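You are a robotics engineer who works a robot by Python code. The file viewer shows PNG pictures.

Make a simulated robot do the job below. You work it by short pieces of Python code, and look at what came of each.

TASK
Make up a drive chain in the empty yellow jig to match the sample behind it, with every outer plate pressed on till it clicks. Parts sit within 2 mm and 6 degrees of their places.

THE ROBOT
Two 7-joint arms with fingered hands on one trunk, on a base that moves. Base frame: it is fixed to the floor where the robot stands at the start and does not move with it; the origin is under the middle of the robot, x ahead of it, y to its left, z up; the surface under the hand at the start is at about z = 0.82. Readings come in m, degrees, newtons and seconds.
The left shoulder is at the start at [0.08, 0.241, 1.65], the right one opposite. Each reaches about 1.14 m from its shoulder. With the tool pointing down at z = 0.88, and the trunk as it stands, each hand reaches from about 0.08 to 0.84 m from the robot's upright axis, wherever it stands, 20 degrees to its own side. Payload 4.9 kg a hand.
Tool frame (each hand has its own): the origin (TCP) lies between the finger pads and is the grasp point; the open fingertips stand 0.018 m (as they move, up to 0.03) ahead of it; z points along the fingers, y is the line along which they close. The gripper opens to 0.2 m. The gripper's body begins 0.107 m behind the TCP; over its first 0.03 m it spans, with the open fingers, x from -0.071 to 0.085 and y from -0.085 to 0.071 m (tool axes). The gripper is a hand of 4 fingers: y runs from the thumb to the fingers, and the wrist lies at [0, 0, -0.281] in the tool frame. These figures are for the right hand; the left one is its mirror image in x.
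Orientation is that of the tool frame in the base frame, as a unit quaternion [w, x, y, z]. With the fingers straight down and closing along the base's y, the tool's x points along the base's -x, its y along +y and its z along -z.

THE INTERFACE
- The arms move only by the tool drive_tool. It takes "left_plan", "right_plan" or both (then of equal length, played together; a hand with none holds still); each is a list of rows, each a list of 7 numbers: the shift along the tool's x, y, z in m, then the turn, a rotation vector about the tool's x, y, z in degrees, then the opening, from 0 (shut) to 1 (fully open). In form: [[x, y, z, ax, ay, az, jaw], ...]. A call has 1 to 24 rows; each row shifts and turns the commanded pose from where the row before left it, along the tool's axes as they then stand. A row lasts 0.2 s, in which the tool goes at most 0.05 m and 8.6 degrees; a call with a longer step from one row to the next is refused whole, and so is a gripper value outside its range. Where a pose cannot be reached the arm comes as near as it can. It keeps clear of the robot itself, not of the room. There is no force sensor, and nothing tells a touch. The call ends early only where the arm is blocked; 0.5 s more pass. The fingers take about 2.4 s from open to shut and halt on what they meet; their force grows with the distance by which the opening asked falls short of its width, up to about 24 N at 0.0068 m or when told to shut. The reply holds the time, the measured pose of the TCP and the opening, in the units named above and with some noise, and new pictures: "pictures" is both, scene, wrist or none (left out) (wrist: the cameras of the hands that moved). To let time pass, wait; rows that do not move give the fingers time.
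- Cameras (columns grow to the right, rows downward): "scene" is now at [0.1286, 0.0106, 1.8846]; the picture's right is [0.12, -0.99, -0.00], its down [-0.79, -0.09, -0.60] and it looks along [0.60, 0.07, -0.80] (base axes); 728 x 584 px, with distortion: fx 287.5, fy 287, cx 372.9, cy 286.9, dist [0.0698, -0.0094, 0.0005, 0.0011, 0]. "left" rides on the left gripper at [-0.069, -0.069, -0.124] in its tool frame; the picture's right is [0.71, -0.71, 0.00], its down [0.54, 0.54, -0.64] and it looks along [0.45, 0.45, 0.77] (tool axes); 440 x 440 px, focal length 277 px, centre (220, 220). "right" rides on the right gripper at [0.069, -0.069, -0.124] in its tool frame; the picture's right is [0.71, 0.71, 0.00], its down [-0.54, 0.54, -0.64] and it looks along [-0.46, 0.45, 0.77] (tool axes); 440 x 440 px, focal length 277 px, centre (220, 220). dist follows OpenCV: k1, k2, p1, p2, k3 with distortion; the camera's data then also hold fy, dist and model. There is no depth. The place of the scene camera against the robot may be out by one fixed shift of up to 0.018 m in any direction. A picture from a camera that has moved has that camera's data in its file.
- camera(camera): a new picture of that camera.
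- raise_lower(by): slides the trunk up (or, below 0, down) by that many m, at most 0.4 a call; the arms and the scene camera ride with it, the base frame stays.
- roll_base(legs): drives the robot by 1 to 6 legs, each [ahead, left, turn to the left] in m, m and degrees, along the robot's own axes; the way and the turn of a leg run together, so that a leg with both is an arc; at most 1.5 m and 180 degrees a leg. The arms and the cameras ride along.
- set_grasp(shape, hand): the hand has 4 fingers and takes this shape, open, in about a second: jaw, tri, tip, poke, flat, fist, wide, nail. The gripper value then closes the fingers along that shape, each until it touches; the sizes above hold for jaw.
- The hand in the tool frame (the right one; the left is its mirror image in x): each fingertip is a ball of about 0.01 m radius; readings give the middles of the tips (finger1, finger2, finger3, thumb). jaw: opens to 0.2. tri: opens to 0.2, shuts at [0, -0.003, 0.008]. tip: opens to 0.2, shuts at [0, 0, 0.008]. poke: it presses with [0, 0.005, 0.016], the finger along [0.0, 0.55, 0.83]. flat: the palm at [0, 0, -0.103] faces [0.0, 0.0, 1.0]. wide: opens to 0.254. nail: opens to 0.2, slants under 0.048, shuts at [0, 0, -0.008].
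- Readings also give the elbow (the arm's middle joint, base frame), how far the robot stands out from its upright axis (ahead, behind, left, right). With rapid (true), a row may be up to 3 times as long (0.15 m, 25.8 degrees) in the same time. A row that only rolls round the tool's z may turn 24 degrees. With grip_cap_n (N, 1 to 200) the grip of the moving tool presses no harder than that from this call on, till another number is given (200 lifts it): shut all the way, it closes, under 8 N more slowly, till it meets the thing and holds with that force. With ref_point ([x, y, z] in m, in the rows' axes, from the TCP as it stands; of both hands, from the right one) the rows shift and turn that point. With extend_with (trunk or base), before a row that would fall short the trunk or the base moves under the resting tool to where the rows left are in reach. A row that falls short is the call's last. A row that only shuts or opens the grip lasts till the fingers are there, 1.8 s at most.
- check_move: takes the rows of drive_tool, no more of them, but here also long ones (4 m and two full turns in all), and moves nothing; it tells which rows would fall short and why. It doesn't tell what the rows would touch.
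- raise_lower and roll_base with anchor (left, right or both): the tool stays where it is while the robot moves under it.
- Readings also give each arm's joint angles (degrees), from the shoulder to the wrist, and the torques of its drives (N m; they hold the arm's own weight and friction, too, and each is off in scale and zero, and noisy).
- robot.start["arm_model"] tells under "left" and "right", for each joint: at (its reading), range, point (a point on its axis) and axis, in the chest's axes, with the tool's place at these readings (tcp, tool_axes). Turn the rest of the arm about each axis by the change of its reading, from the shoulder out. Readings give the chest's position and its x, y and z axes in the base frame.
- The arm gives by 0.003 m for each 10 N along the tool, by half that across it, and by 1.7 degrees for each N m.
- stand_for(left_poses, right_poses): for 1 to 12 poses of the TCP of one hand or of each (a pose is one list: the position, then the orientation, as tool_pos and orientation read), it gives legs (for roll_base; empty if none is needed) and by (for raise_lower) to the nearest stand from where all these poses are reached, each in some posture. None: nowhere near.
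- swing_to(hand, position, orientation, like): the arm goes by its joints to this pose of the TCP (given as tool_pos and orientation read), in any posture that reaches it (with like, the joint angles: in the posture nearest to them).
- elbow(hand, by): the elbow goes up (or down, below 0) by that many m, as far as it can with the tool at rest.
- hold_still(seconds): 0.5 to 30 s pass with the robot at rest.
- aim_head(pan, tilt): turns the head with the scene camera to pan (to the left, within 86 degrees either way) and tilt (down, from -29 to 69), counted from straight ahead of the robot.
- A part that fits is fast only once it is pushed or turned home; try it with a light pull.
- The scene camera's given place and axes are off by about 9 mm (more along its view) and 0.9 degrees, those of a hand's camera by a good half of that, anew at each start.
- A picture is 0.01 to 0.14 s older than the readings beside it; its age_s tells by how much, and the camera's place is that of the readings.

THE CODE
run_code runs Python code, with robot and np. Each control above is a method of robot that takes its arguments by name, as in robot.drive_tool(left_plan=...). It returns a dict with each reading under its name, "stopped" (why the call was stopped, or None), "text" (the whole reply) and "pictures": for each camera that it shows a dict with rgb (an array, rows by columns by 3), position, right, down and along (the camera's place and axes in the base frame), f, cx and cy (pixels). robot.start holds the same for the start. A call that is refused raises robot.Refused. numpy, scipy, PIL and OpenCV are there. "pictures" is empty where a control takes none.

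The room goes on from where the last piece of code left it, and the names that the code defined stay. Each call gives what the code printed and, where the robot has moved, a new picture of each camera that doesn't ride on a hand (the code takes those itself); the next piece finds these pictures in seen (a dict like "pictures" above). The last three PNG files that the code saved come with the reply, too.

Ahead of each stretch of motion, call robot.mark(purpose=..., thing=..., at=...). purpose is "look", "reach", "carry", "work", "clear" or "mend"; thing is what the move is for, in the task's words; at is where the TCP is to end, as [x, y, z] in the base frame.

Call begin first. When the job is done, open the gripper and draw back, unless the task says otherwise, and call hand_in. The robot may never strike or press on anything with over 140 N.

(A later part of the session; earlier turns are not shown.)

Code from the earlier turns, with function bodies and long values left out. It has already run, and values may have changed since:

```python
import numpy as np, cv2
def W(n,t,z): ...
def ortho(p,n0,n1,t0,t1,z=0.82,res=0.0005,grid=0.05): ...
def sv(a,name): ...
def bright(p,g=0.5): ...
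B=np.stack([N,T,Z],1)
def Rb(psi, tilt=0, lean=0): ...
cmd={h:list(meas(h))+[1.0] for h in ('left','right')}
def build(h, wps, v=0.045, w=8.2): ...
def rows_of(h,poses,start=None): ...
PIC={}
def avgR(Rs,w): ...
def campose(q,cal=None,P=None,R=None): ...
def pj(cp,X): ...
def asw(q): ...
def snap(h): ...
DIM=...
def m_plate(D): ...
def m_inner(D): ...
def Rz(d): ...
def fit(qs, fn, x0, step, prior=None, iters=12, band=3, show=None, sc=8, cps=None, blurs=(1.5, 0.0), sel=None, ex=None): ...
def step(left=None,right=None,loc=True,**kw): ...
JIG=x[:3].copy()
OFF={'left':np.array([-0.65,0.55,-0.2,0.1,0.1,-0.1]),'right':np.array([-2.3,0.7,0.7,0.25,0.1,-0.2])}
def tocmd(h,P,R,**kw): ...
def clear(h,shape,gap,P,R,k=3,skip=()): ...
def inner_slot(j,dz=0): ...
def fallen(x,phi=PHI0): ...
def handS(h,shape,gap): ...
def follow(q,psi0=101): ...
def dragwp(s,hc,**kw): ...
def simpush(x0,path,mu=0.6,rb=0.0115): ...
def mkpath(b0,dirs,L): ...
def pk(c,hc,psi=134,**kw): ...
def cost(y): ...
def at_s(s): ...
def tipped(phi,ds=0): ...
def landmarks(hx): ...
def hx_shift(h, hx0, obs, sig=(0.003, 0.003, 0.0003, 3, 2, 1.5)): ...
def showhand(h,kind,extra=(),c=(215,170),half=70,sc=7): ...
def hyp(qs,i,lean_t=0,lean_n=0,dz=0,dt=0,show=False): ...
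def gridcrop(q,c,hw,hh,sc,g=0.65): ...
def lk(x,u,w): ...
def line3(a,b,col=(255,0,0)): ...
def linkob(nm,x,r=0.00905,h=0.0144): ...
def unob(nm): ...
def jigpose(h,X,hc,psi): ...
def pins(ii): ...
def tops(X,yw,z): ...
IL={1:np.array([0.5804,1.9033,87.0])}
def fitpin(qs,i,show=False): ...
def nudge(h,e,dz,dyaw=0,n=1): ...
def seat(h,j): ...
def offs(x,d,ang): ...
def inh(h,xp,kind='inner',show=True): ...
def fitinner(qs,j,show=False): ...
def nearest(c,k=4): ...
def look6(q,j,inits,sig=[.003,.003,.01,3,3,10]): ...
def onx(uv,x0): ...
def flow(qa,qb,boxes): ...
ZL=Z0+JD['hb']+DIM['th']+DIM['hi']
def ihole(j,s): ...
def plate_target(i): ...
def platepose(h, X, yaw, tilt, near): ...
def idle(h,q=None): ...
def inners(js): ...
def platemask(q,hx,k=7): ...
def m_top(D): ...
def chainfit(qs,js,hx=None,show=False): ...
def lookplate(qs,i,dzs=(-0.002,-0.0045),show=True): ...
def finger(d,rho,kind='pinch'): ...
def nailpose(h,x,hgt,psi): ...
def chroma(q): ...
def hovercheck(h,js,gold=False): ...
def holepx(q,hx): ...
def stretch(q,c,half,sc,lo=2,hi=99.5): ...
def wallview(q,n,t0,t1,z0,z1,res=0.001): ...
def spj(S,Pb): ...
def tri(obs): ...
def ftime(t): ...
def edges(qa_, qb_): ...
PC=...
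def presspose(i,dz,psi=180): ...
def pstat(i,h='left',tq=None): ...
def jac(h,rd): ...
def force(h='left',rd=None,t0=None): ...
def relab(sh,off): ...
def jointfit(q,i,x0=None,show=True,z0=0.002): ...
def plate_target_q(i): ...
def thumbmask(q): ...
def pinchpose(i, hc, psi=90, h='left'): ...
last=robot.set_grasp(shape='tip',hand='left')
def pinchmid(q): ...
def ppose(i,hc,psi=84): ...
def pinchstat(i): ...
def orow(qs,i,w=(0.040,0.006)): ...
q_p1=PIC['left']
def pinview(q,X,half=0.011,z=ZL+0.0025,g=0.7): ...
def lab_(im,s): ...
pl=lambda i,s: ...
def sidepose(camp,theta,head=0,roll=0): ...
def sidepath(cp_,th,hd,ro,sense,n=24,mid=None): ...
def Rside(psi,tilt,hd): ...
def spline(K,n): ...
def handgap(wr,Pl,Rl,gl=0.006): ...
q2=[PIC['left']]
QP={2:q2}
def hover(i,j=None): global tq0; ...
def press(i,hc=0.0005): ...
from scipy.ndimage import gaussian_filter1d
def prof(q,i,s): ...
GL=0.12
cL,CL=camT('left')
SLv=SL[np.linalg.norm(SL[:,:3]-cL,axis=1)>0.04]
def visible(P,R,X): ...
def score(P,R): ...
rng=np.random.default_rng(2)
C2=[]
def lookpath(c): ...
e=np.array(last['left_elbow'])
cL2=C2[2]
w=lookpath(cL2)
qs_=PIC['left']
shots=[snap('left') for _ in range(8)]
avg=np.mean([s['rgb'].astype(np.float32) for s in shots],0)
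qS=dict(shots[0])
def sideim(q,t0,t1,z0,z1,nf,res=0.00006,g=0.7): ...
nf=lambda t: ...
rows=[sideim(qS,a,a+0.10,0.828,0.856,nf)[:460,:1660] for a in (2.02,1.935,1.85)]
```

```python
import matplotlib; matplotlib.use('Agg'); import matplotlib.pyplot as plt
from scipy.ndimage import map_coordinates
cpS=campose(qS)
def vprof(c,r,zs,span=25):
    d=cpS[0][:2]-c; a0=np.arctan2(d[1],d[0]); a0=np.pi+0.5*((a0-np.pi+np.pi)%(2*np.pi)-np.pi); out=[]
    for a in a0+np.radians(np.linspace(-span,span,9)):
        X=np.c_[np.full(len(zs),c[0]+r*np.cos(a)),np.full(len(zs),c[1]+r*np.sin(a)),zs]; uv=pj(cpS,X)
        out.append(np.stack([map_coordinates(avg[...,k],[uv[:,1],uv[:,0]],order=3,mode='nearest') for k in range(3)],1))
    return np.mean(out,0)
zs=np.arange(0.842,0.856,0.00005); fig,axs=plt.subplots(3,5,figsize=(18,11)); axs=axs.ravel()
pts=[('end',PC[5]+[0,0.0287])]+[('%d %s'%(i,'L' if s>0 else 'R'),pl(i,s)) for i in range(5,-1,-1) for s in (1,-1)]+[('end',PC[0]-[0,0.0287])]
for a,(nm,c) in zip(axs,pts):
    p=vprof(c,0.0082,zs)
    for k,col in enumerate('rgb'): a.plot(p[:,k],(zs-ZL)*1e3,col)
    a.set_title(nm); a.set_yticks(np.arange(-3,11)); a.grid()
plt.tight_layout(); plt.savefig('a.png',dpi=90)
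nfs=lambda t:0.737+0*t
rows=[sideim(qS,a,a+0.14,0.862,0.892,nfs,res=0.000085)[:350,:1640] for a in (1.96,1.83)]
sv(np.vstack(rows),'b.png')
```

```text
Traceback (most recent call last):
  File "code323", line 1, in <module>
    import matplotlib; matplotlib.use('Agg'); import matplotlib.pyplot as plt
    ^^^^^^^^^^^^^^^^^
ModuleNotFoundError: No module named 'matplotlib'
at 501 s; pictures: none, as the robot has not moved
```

```python
from scipy.ndimage import map_coordinates
cpS=campose(qS)
def vprof(c,r,zs,span=25):
    d=cpS[0][:2]-c; a0=np.arctan2(d[1],d[0]); a0=np.pi+0.5*((a0-np.pi+np.pi)%(2*np.pi)-np.pi); out=[]
    for a in a0+np.radians(np.linspace(-span,span,9)):
        X=np.c_[np.full(len(zs),c[0]+r*np.cos(a)),np.full(len(zs),c[1]+r*np.sin(a)),zs]; uv=pj(cpS,X)
        out.append(np.stack([map_coordinates(avg[...,k],[uv[:,1],uv[:,0]],order=3,mode='nearest') for k in range(3)],1))
    return np.mean(out,0)
zs=np.arange(0.856,0.842,-0.00002); strips=[]
pts=[('end',PC[5]+[0,0.0287])]+[('%d %s'%(i,'L' if s>0 else 'R'),pl(i,s)) for i in range(5,-1,-1) for s in (1,-1)]+[('end',PC[0]-[0,0.0287])]
for nm,c in pts:
    p=vprof(c,0.0082,zs); im=np.repeat((255*(p.clip(0,255)/255)**0.75)[:,None],115,1).astype(np.uint8).copy()
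    gr=gaussian_filter1d(p.mean(1),5,order=1)
    for j in range(0,len(zs),50): cv2.line(im,(0,j),(8,j),(0,255,255),1)
    cv2.polylines(im,[np.c_[57+gr*50,np.arange(len(zs))].astype(np.int32)],False,(255,0,0),1)
    pk_=[j for j in range(1,len(zs)-1) if abs(gr[j])>0.15 and abs(gr[j])>=abs(gr[j-1]) and abs(gr[j])>abs(gr[j+1])]
    print(nm,[(round((zs[j]-ZL)*1e3,2),round(gr[j],1)) for j in pk_])
    strips.append(lab_(im,nm))
sv(np.hstack(strips),'a.png')
nfs=lambda t:0.737+0*t
rows=[sideim(qS,a,a+0.14,0.862,0.892,nfs,res=0.000085)[:350,:1640] for a in (1.96,1.83)]
sv(np.vstack(rows),'b.png')
```

```text
end [(np.float64(6.48), np.float32(-0.2)), (np.float64(5.76), np.float32(4.4)), (np.float64(5.18), np.float32(-0.9)), (np.float64(4.46), np.float32(-1.9)), (np.float64(4.02), np.float32(2.3)), (np.float64(3.24), np.float32(-3.3)), (np.float64(2.7), np.float32(0.3)), (np.float64(1.06), np.float32(0.4)), (np.float64(-0.0), np.float32(-0.5)), (np.float64(-0.76), np.float32(0.2)), (np.float64(-1.9), np.float32(-0.2)), (np.float64(-2.32), np.float32(0.7))]
5 L [(np.float64(9.76), np.float32(-0.2)), (np.float64(9.04), np.float32(2.6)), (np.float64(8.26), np.float32(1.0)), (np.float64(7.68), np.float32(-3.2)), (np.float64(6.86), np.float32(2.8)), (np.float64(6.22), np.float32(-4.1)), (np.float64(5.64), np.float32(0.4)), (np.float64(4.44), np.float32(-0.3)), (np.float64(3.9), np.float32(2.7)), (np.float64(1.04), np.float32(-0.4)), (np.float64(0.4), np.float32(0.5)), (np.float64(-0.14), np.float32(-0.6)), (np.float64(-1.74), np.float32(-0.3)), (np.float64(-2.38), np.float32(0.4)), (np.float64(-2.78), np.float32(0.6))]
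5 R [(np.float64(10.8), np.float32(-0.3)), (np.float64(10.18), np.float32(0.7)), (np.float64(9.74), np.float32(-0.2)), (np.float64(9.08), np.float32(2.2)), (np.float64(7.68), np.float32(-2.8)), (np.float64(6.88), np.float32(2.4)), (np.float64(6.2), np.float32(-3.7)), (np.float64(5.58), np.float32(0.4)), (np.float64(4.46), np.float32(-0.3)), (np.float64(3.78), np.float32(1.7)), (np.float64(2.9), np.float32(-0.2)), (np.float64(1.14), np.float32(-0.2)), (np.float64(0.56), np.float32(0.3)), (np.float64(0.12), np.float32(-0.5)), (np.float64(-0.26), np.float32(0.2)), (np.float64(-0.6), np.float32(-0.2)), (np.float64(-0.98), np.float32(0.2)), (np.float64(-2.22), np.float32(0.6)), (np.float64(-2.68), np.float32(-0.2))]
4 L [(np.float64(10.82), np.float32(-0.2)), (np.float64(10.3), np.float32(0.2)), (np.float64(9.8), np.float32(-0.4)), (np.float64(9.0), np.float32(2.4)), (np.float64(7.64), np.float32(-3.2)), (np.float64(6.88), np.float32(3.6)), (np.float64(6.24), np.float32(-4.6)), (np.float64(5.6), np.float32(0.4)), (np.float64(4.5), np.float32(-0.3)), (np.float64(3.94), np.float32(2.3)), (np.float64(0.88), np.float32(-0.5)), (np.float64(0.3), np.float32(0.3)), (np.float64(-0.38), np.float32(-0.6)), (np.float64(-1.24), np.float32(0.3)), (np.float64(-2.18), np.float32(-0.2)), (np.float64(-2.84), np.float32(0.3))]
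4 R [(np.float64(10.54), np.float32(0.7)), (np.float64(9.58), np.float32(-0.4)), (np.float64(8.84), np.float32(1.7)), (np.float64(7.52), np.float32(-2.1)), (np.float64(6.78), np.float32(3.6)), (np.float64(6.12), np.float32(-4.8)), (np.float64(5.46), np.float32(0.6)), (np.float64(3.46), np.float32(2.2)), (np.float64(2.84), np.float32(-0.3)), (np.float64(1.04), np.float32(-0.6)), (np.float64(0.46), np.float32(0.2)), (np.float64(-0.0), np.float32(-0.2)), (np.float64(-1.0), np.float32(0.2)), (np.float64(-1.9), np.float32(-0.3)), (np.float64(-2.66), np.float32(0.4))]
3 L [(np.float64(8.82), np.float32(1.8)), (np.float64(8.38), np.float32(1.9)), (np.float64(7.58), np.float32(-3.7)), (np.float64(6.78), np.float32(3.1)), (np.float64(6.14), np.float32(-4.2)), (np.float64(5.46), np.float32(0.5)), (np.float64(4.56), np.float32(-0.3)), (np.float64(3.86), np.float32(2.0)), (np.float64(2.7), np.float32(-0.2)), (np.float64(1.58), np.float32(0.2)), (np.float64(0.92), np.float32(-1.3)), (np.float64(0.22), np.float32(0.3)), (np.float64(-0.54), np.float32(-0.3)), (np.float64(-1.92), np.float32(-0.2)), (np.float64(-2.54), np.float32(0.3))]
3 R [(np.float64(9.8), np.float32(-0.3)), (np.float64(8.92), np.float32(1.9)), (np.float64(7.52), np.float32(-2.7)), (np.float64(6.76), np.float32(3.1)), (np.float64(6.08), np.float32(-4.2)), (np.float64(5.36), np.float32(0.4)), (np.float64(4.54), np.float32(-0.3)), (np.float64(3.66), np.float32(1.7)), (np.float64(2.84), np.float32(-0.3)), (np.float64(1.02), np.float32(-0.7)), (np.float64(-1.54), np.float32(-0.2)), (np.float64(-2.18), np.float32(0.4)), (np.float64(-2.84), np.float32(0.3))]
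2 L [(np.float64(8.56), np.float32(2.0)), (np.float64(7.44), np.float32(-2.7)), (np.float64(6.78), np.float32(2.4)), (np.float64(6.14), np.float32(-4.1)), (np.float64(5.4), np.float32(0.5)), (np.float64(4.62), np.float32(-0.3)), (np.float64(3.82), np.float32(2.1)), (np.float64(2.72), np.float32(-0.2)), (np.float64(1.54), np.float32(0.2)), (np.float64(0.86), np.float32(-1.1)), (np.float64(0.24), np.float32(0.2)), (np.float64(-0.24), np.float32(-0.5)), (np.float64(-2.72), np.float32(0.4))]
2 R [(np.float64(10.86), np.float32(-0.2)), (np.float64(10.38), np.float32(0.2)), (np.float64(8.52), np.float32(1.7)), (np.float64(7.48), np.float32(-2.3)), (np.float64(6.76), np.float32(2.1)), (np.float64(6.06), np.float32(-3.6)), (np.float64(5.28), np.float32(0.5)), (np.float64(4.56), np.float32(-0.3)), (np.float64(3.64), np.float32(1.8)), (np.float64(2.8), np.float32(-0.3)), (np.float64(1.56), np.float32(0.2)), (np.float64(0.94), np.float32(-0.7)), (np.float64(0.26), np.float32(0.3)), (np.float64(-0.42), np.float32(-0.5)), (np.float64(-2.72), np.float32(0.7))]
1 L [(np.float64(10.82), np.float32(1.5)), (np.float64(10.1), np.float32(-2.2)), (np.float64(8.42), np.float32(2.4)), (np.float64(7.38), np.float32(-2.6)), (np.float64(6.66), np.float32(1.4)), (np.float64(6.0), np.float32(-2.7)), (np.float64(5.24), np.float32(0.4)), (np.float64(3.7), np.float32(1.7)), (np.float64(2.84), np.float32(-0.2)), (np.float64(1.58), np.float32(0.2)), (np.float64(0.76), np.float32(-1.4)), (np.float64(-0.02), np.float32(0.2)), (np.float64(-2.62), np.float32(0.6))]
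1 R [(np.float64(10.32), np.float32(-0.8)), (np.float64(9.56), np.float32(3.5)), (np.float64(8.82), np.float32(-2.3)), (np.float64(8.14), np.float32(0.8)), (np.float64(7.4), np.float32(-2.6)), (np.float64(6.66), np.float32(1.8)), (np.float64(5.92), np.float32(-1.9)), (np.float64(5.14), np.float32(0.3)), (np.float64(3.9), np.float32(0.5)), (np.float64(0.6), np.float32(-0.6)), (np.float64(-0.1), np.float32(0.3)), (np.float64(-1.8), np.float32(-0.2)), (np.float64(-2.58), np.float32(0.8))]
0 L [(np.float64(8.7), np.float32(0.6)), (np.float64(8.02), np.float32(-0.3)), (np.float64(6.92), np.float32(0.4)), (np.float64(6.1), np.float32(-3.0)), (np.float64(5.22), np.float32(0.4)), (np.float64(3.56), np.float32(1.8)), (np.float64(2.56), np.float32(-0.4)), (np.float64(1.78), np.float32(0.4)), (np.float64(0.96), np.float32(-1.6)), (np.float64(0.2), np.float32(0.3)), (np.float64(-0.38), np.float32(-0.3)), (np.float64(-2.56), np.float32(0.7))]
0 R [(np.float64(9.32), np.float32(-0.2)), (np.float64(8.4), np.float32(0.5)), (np.float64(7.46), np.float32(-0.7)), (np.float64(6.82), np.float32(0.6)), (np.float64(6.04), np.float32(-1.9)), (np.float64(4.76), np.float32(-0.4)), (np.float64(3.96), np.float32(1.9)), (np.float64(3.16), np.float32(-0.5)), (np.float64(1.96), np.float32(0.2)), (np.float64(0.9), np.float32(-1.0)), (np.float64(0.02), np.float32(0.3)), (np.float64(-2.16), np.float32(0.3))]
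end [(np.float64(10.58), np.float32(-0.4)), (np.float64(9.6), np.float32(0.4)), (np.float64(7.34), np.float32(-0.7)), (np.float64(6.4), np.float32(-0.4)), (np.float64(5.48), np.float32(2.8)), (np.float64(4.42), np.float32(-1.2)), (np.float64(3.1), np.float32(-0.6)), (np.float64(2.1), np.float32(0.2)), (np.float64(1.16), np.float32(-0.4)), (np.float64(0.3), np.float32(0.7)), (np.float64(-0.9), np.float32(-0.8)), (np.float64(-2.58), np.float32(0.3))]
at 501 s; pictures: a.png, b.png
```

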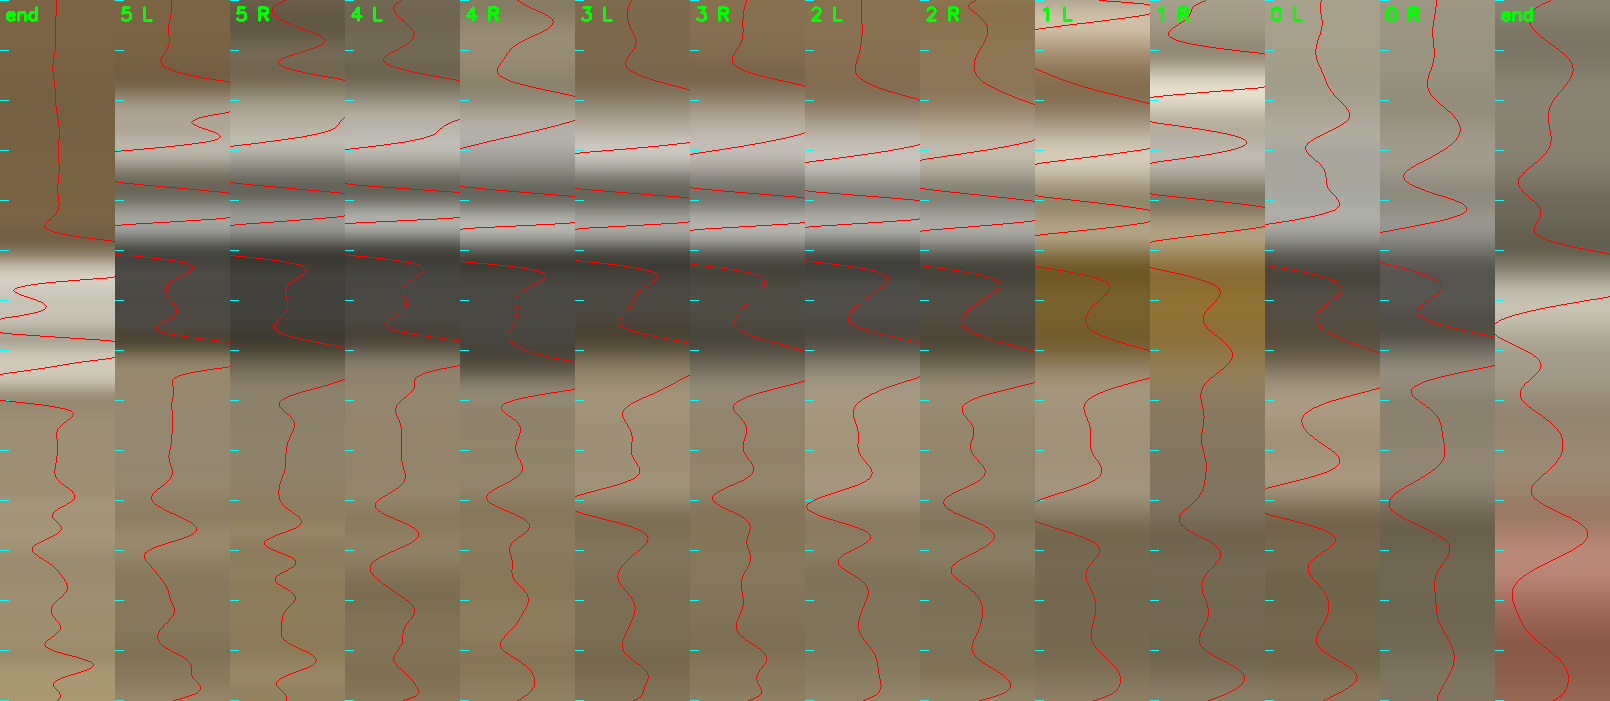

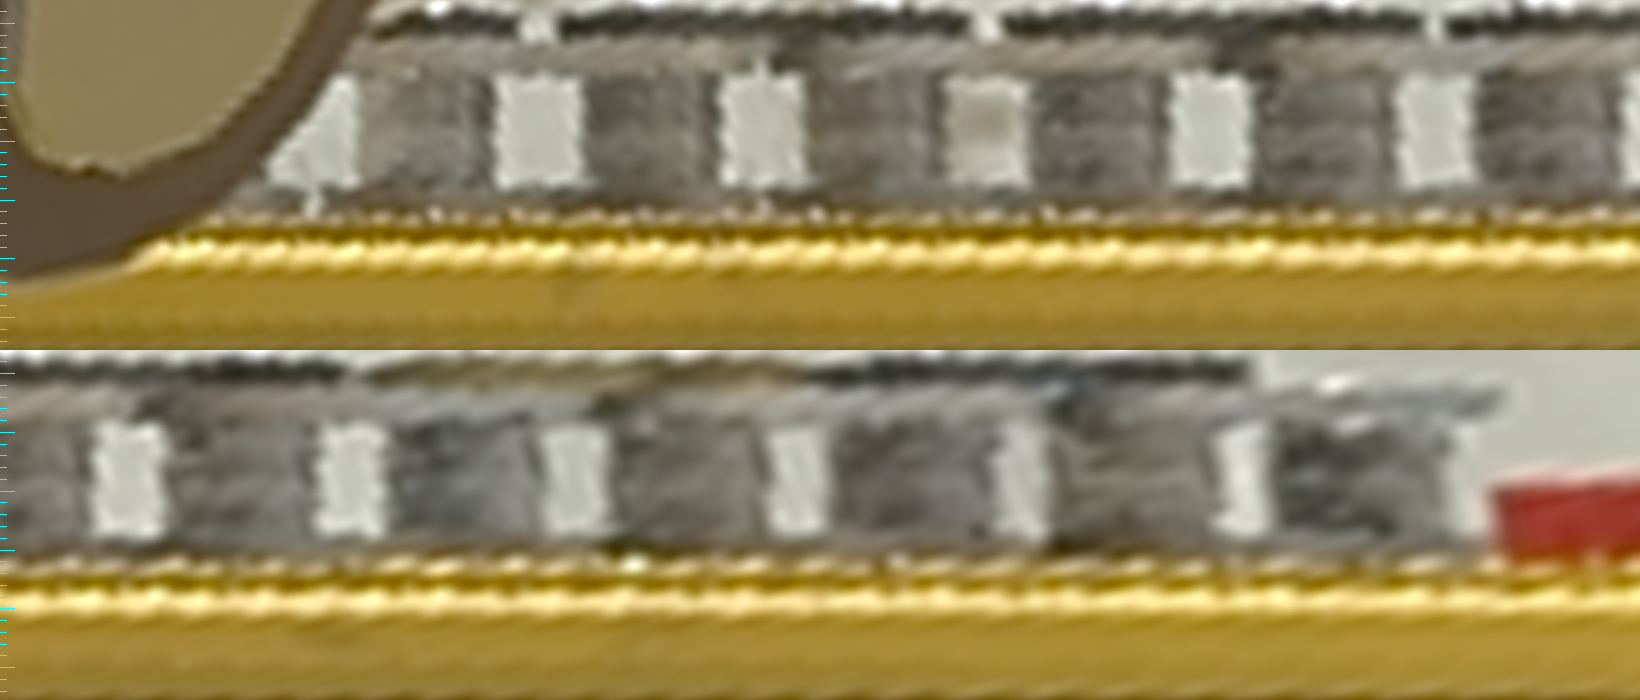

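```python
shots+= [snap('left') for _ in range(16)]
avg=np.mean([s['rgb'].astype(np.float32) for s in shots],0); qS['rgb']=avg.clip(0,255).astype(np.uint8)
a=sideim(qS,1.97,2.07,0.874,0.900,nfs,res=0.00006,g=1.3)[:430,:1660]
b=sideim(qS,1.99,2.09,0.8325,0.8585,nf,res=0.00006,g=1.0)[:430,:1660]
c_=sideim(qS,1.87,1.97,0.874,0.900,nfs,res=0.00006,g=1.3)[:430,:1660]
sv(np.vstack([a,b,c_]),'a.png')
```

```text
at 501 s; pictures: a.png
```

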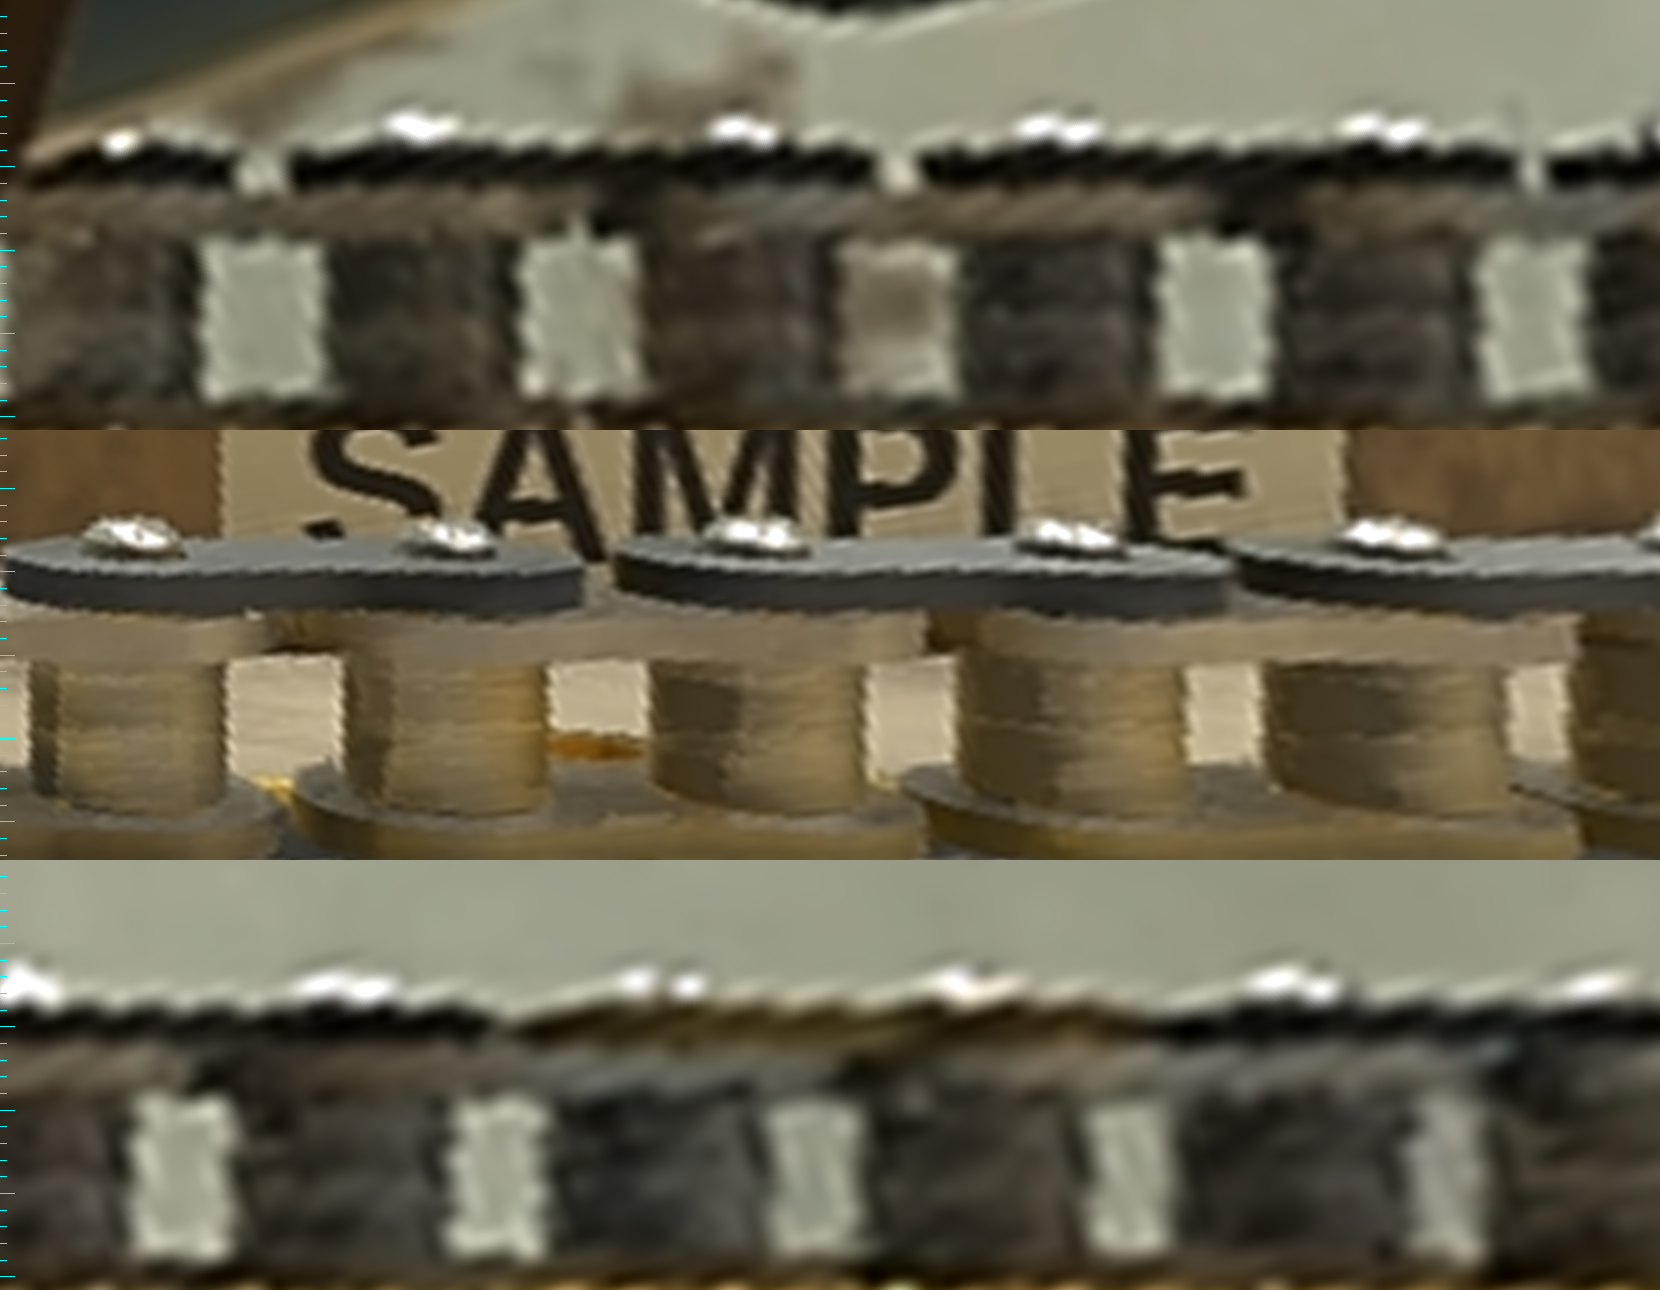

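```python
_,hd,ro,ti,P,_,_=cL2
Pe=np.array([0.555,2.17,1.02])
K=[[0,*P,hd+ro,ti,hd],[0.4,*(P*0.7+Pe*0.3+[0,0,0.025]),hd+ro-4,ti-17,hd],[1,*Pe,hd+ro-15,25,hd]]
w=[tocmd('left',x['p'],x['R'],g=0.45) for x in spline(K,9)]; ps=build('left',w)
print(min(clear('left','tip',min(0.09,0.024+0.017*(k+1)),p+OFF['left'][:3]*1e-3,R,1)[0] for k,(p,R,g) in enumerate(ps)),len(ps),robot.check_move(left_plan=rows_of('left',ps))['text'].split('\n')[0][:200])
SLs=SLv; Se=handS('left','tip',0.09); SLv=Se[np.linalg.norm(Se[:,:3]-cL,axis=1)>0.04]; print(score(Pe,Rside(hd+ro-15,25,hd)).round(1)); SLv=SLs
```

```text
(44.6, 'chain') 9 every row is in reach
[[ 0.6 32.3]
 [ 0.6 34.9]
 [ 0.6 37.7]
 [ 0.6 40.9]
 [ 0.7 44.3]
 [ 0.7 48.1]]
at 501 s; pictures: scene
```

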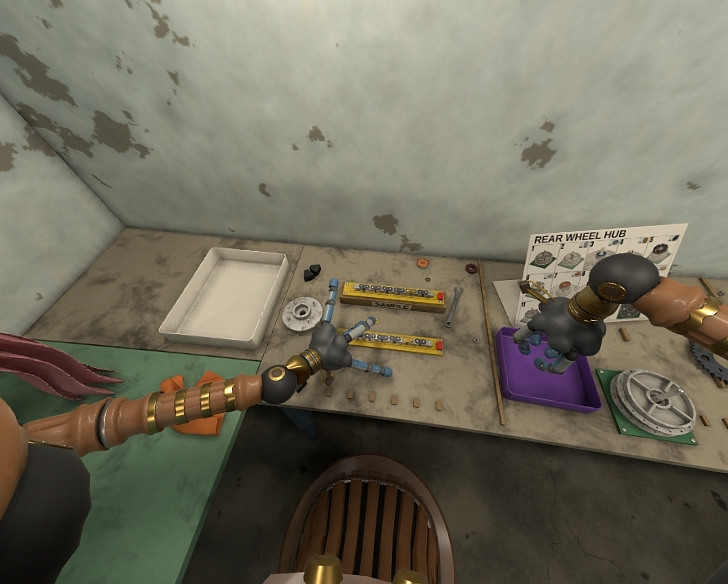

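```python
robot.mark(purpose='clear',thing='drive chain',at=list(W(*Pe)))
step(left=w); qF=PIC['left']
print('inner links against their slots, from the last close pictures after pressing')
for q,js in ((q_p1,[0]),(q2[3],[1]),(QP[3][0],[2]),(QP[4][0],[3]),(QP[5][0],[4,5])):
    ex=[]
    for j in js:
        try:
            X0=inner_slot(j); x0=IL[j]; its=[(relab(m_plate(DIM),6),np.r_[PC[i],ZL+0.0004],Rz(90.5)) for i in (j-1,j) if 0<=i<6]
            x,sd,rms=fit([q],lambda x,i:[(m_inner(DIM),np.array([x[0],x[1],X0[2]]),Rz(x[2]))]+its,x0,[2e-4,2e-4,1],blurs=(0.6,0),band=2,prior=lambda x:(x-x0)/[.001,.001,3])
            print(j,'off mm',((x[:2]-X0[:2])*1e3).round(2),'yaw off %.1f'%(x[2]-JIG[2]))
        except Exception as e: print(j,'not in view')
sv(cv2.resize(qF['rgb'],(1100,1100),interpolation=cv2.INTER_CUBIC),'a.png')
sv(ortho(asw(qF),0.55,0.61,1.80,2.15,z=ZL+0.0027,res=0.0002,grid=0.02),'b.png')
```

```text
t 503.5 chest z 1.4162
left p [0.5561 2.1704 1.0185] err mm [-1.   0.2 -2.4] psi 5.1 rot err [0.06 0.21 0.12] gap 0.0903 q [51.6, 113.5, -132.0, 142.5, 35.1, -35.9, 34.3]
    tips [[-0.1457, 0.0009, -0.0128], [0.0005, 0.0536, 0.008], [0.1451, -0.0003, -0.0133], [0.0, -0.0553, 0.0081]]
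left located n 92 med 0.19 corr [-2.43  3.08 -0.    0.06 -0.13  0.11] P [0.554  2.1731 1.0187] P-cmd [-3.08  2.86 -2.22] [0.1  0.02 0.28]
inner links against their slots, from the last close pictures after pressing
0 off mm [ 0.36 -0.38] yaw off 0.4
1 off mm [ 0.24 -0.72] yaw off -1.3
2 off mm [-0.81 -0.68] yaw off -0.9
3 off mm [-0.79 -0.35] yaw off 1.4
4 off mm [-0.09 -0.33] yaw off -0.4
5 off mm [-0.83 -1.57] yaw off 0.0
at 503 s; pictures: scene, a.png, b.png
```

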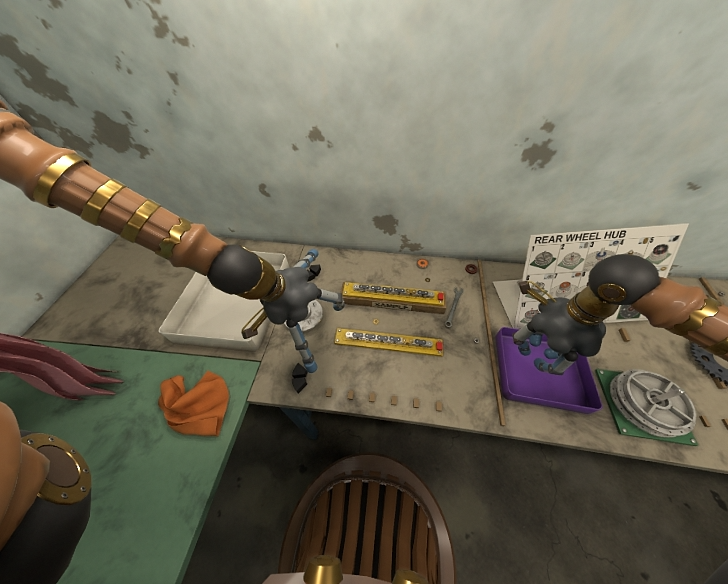

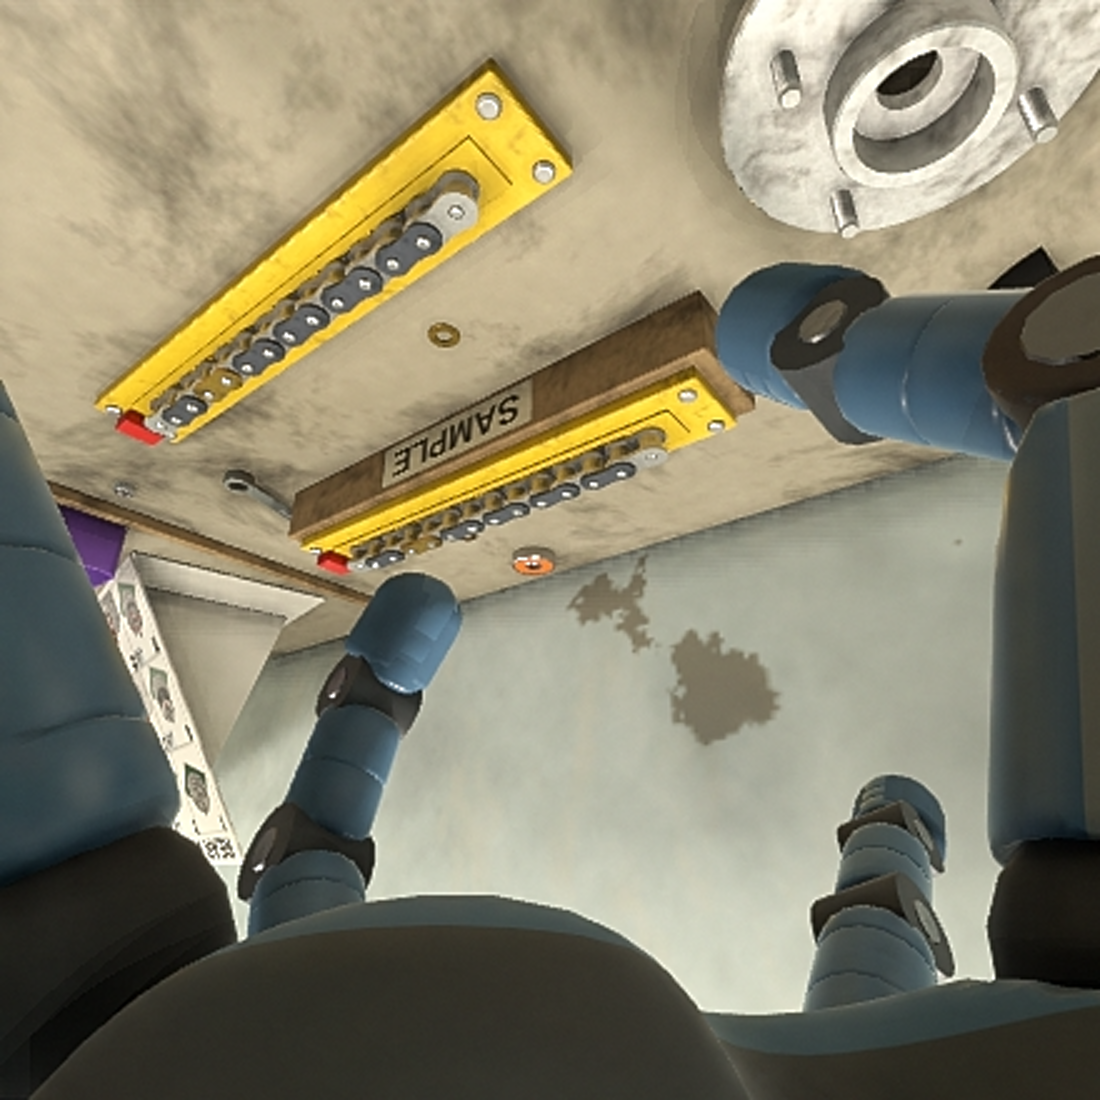

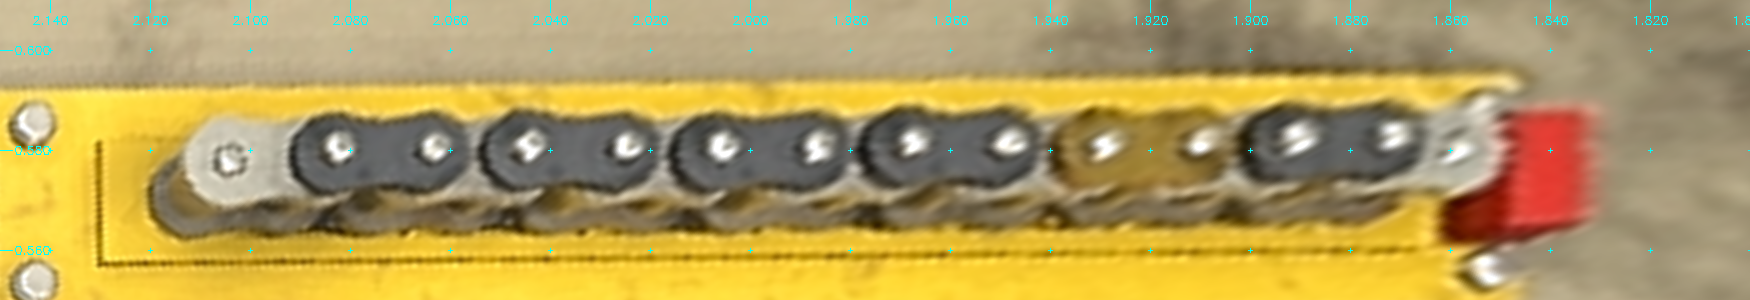

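Request:
hand_in()

```text
Handed in.
```

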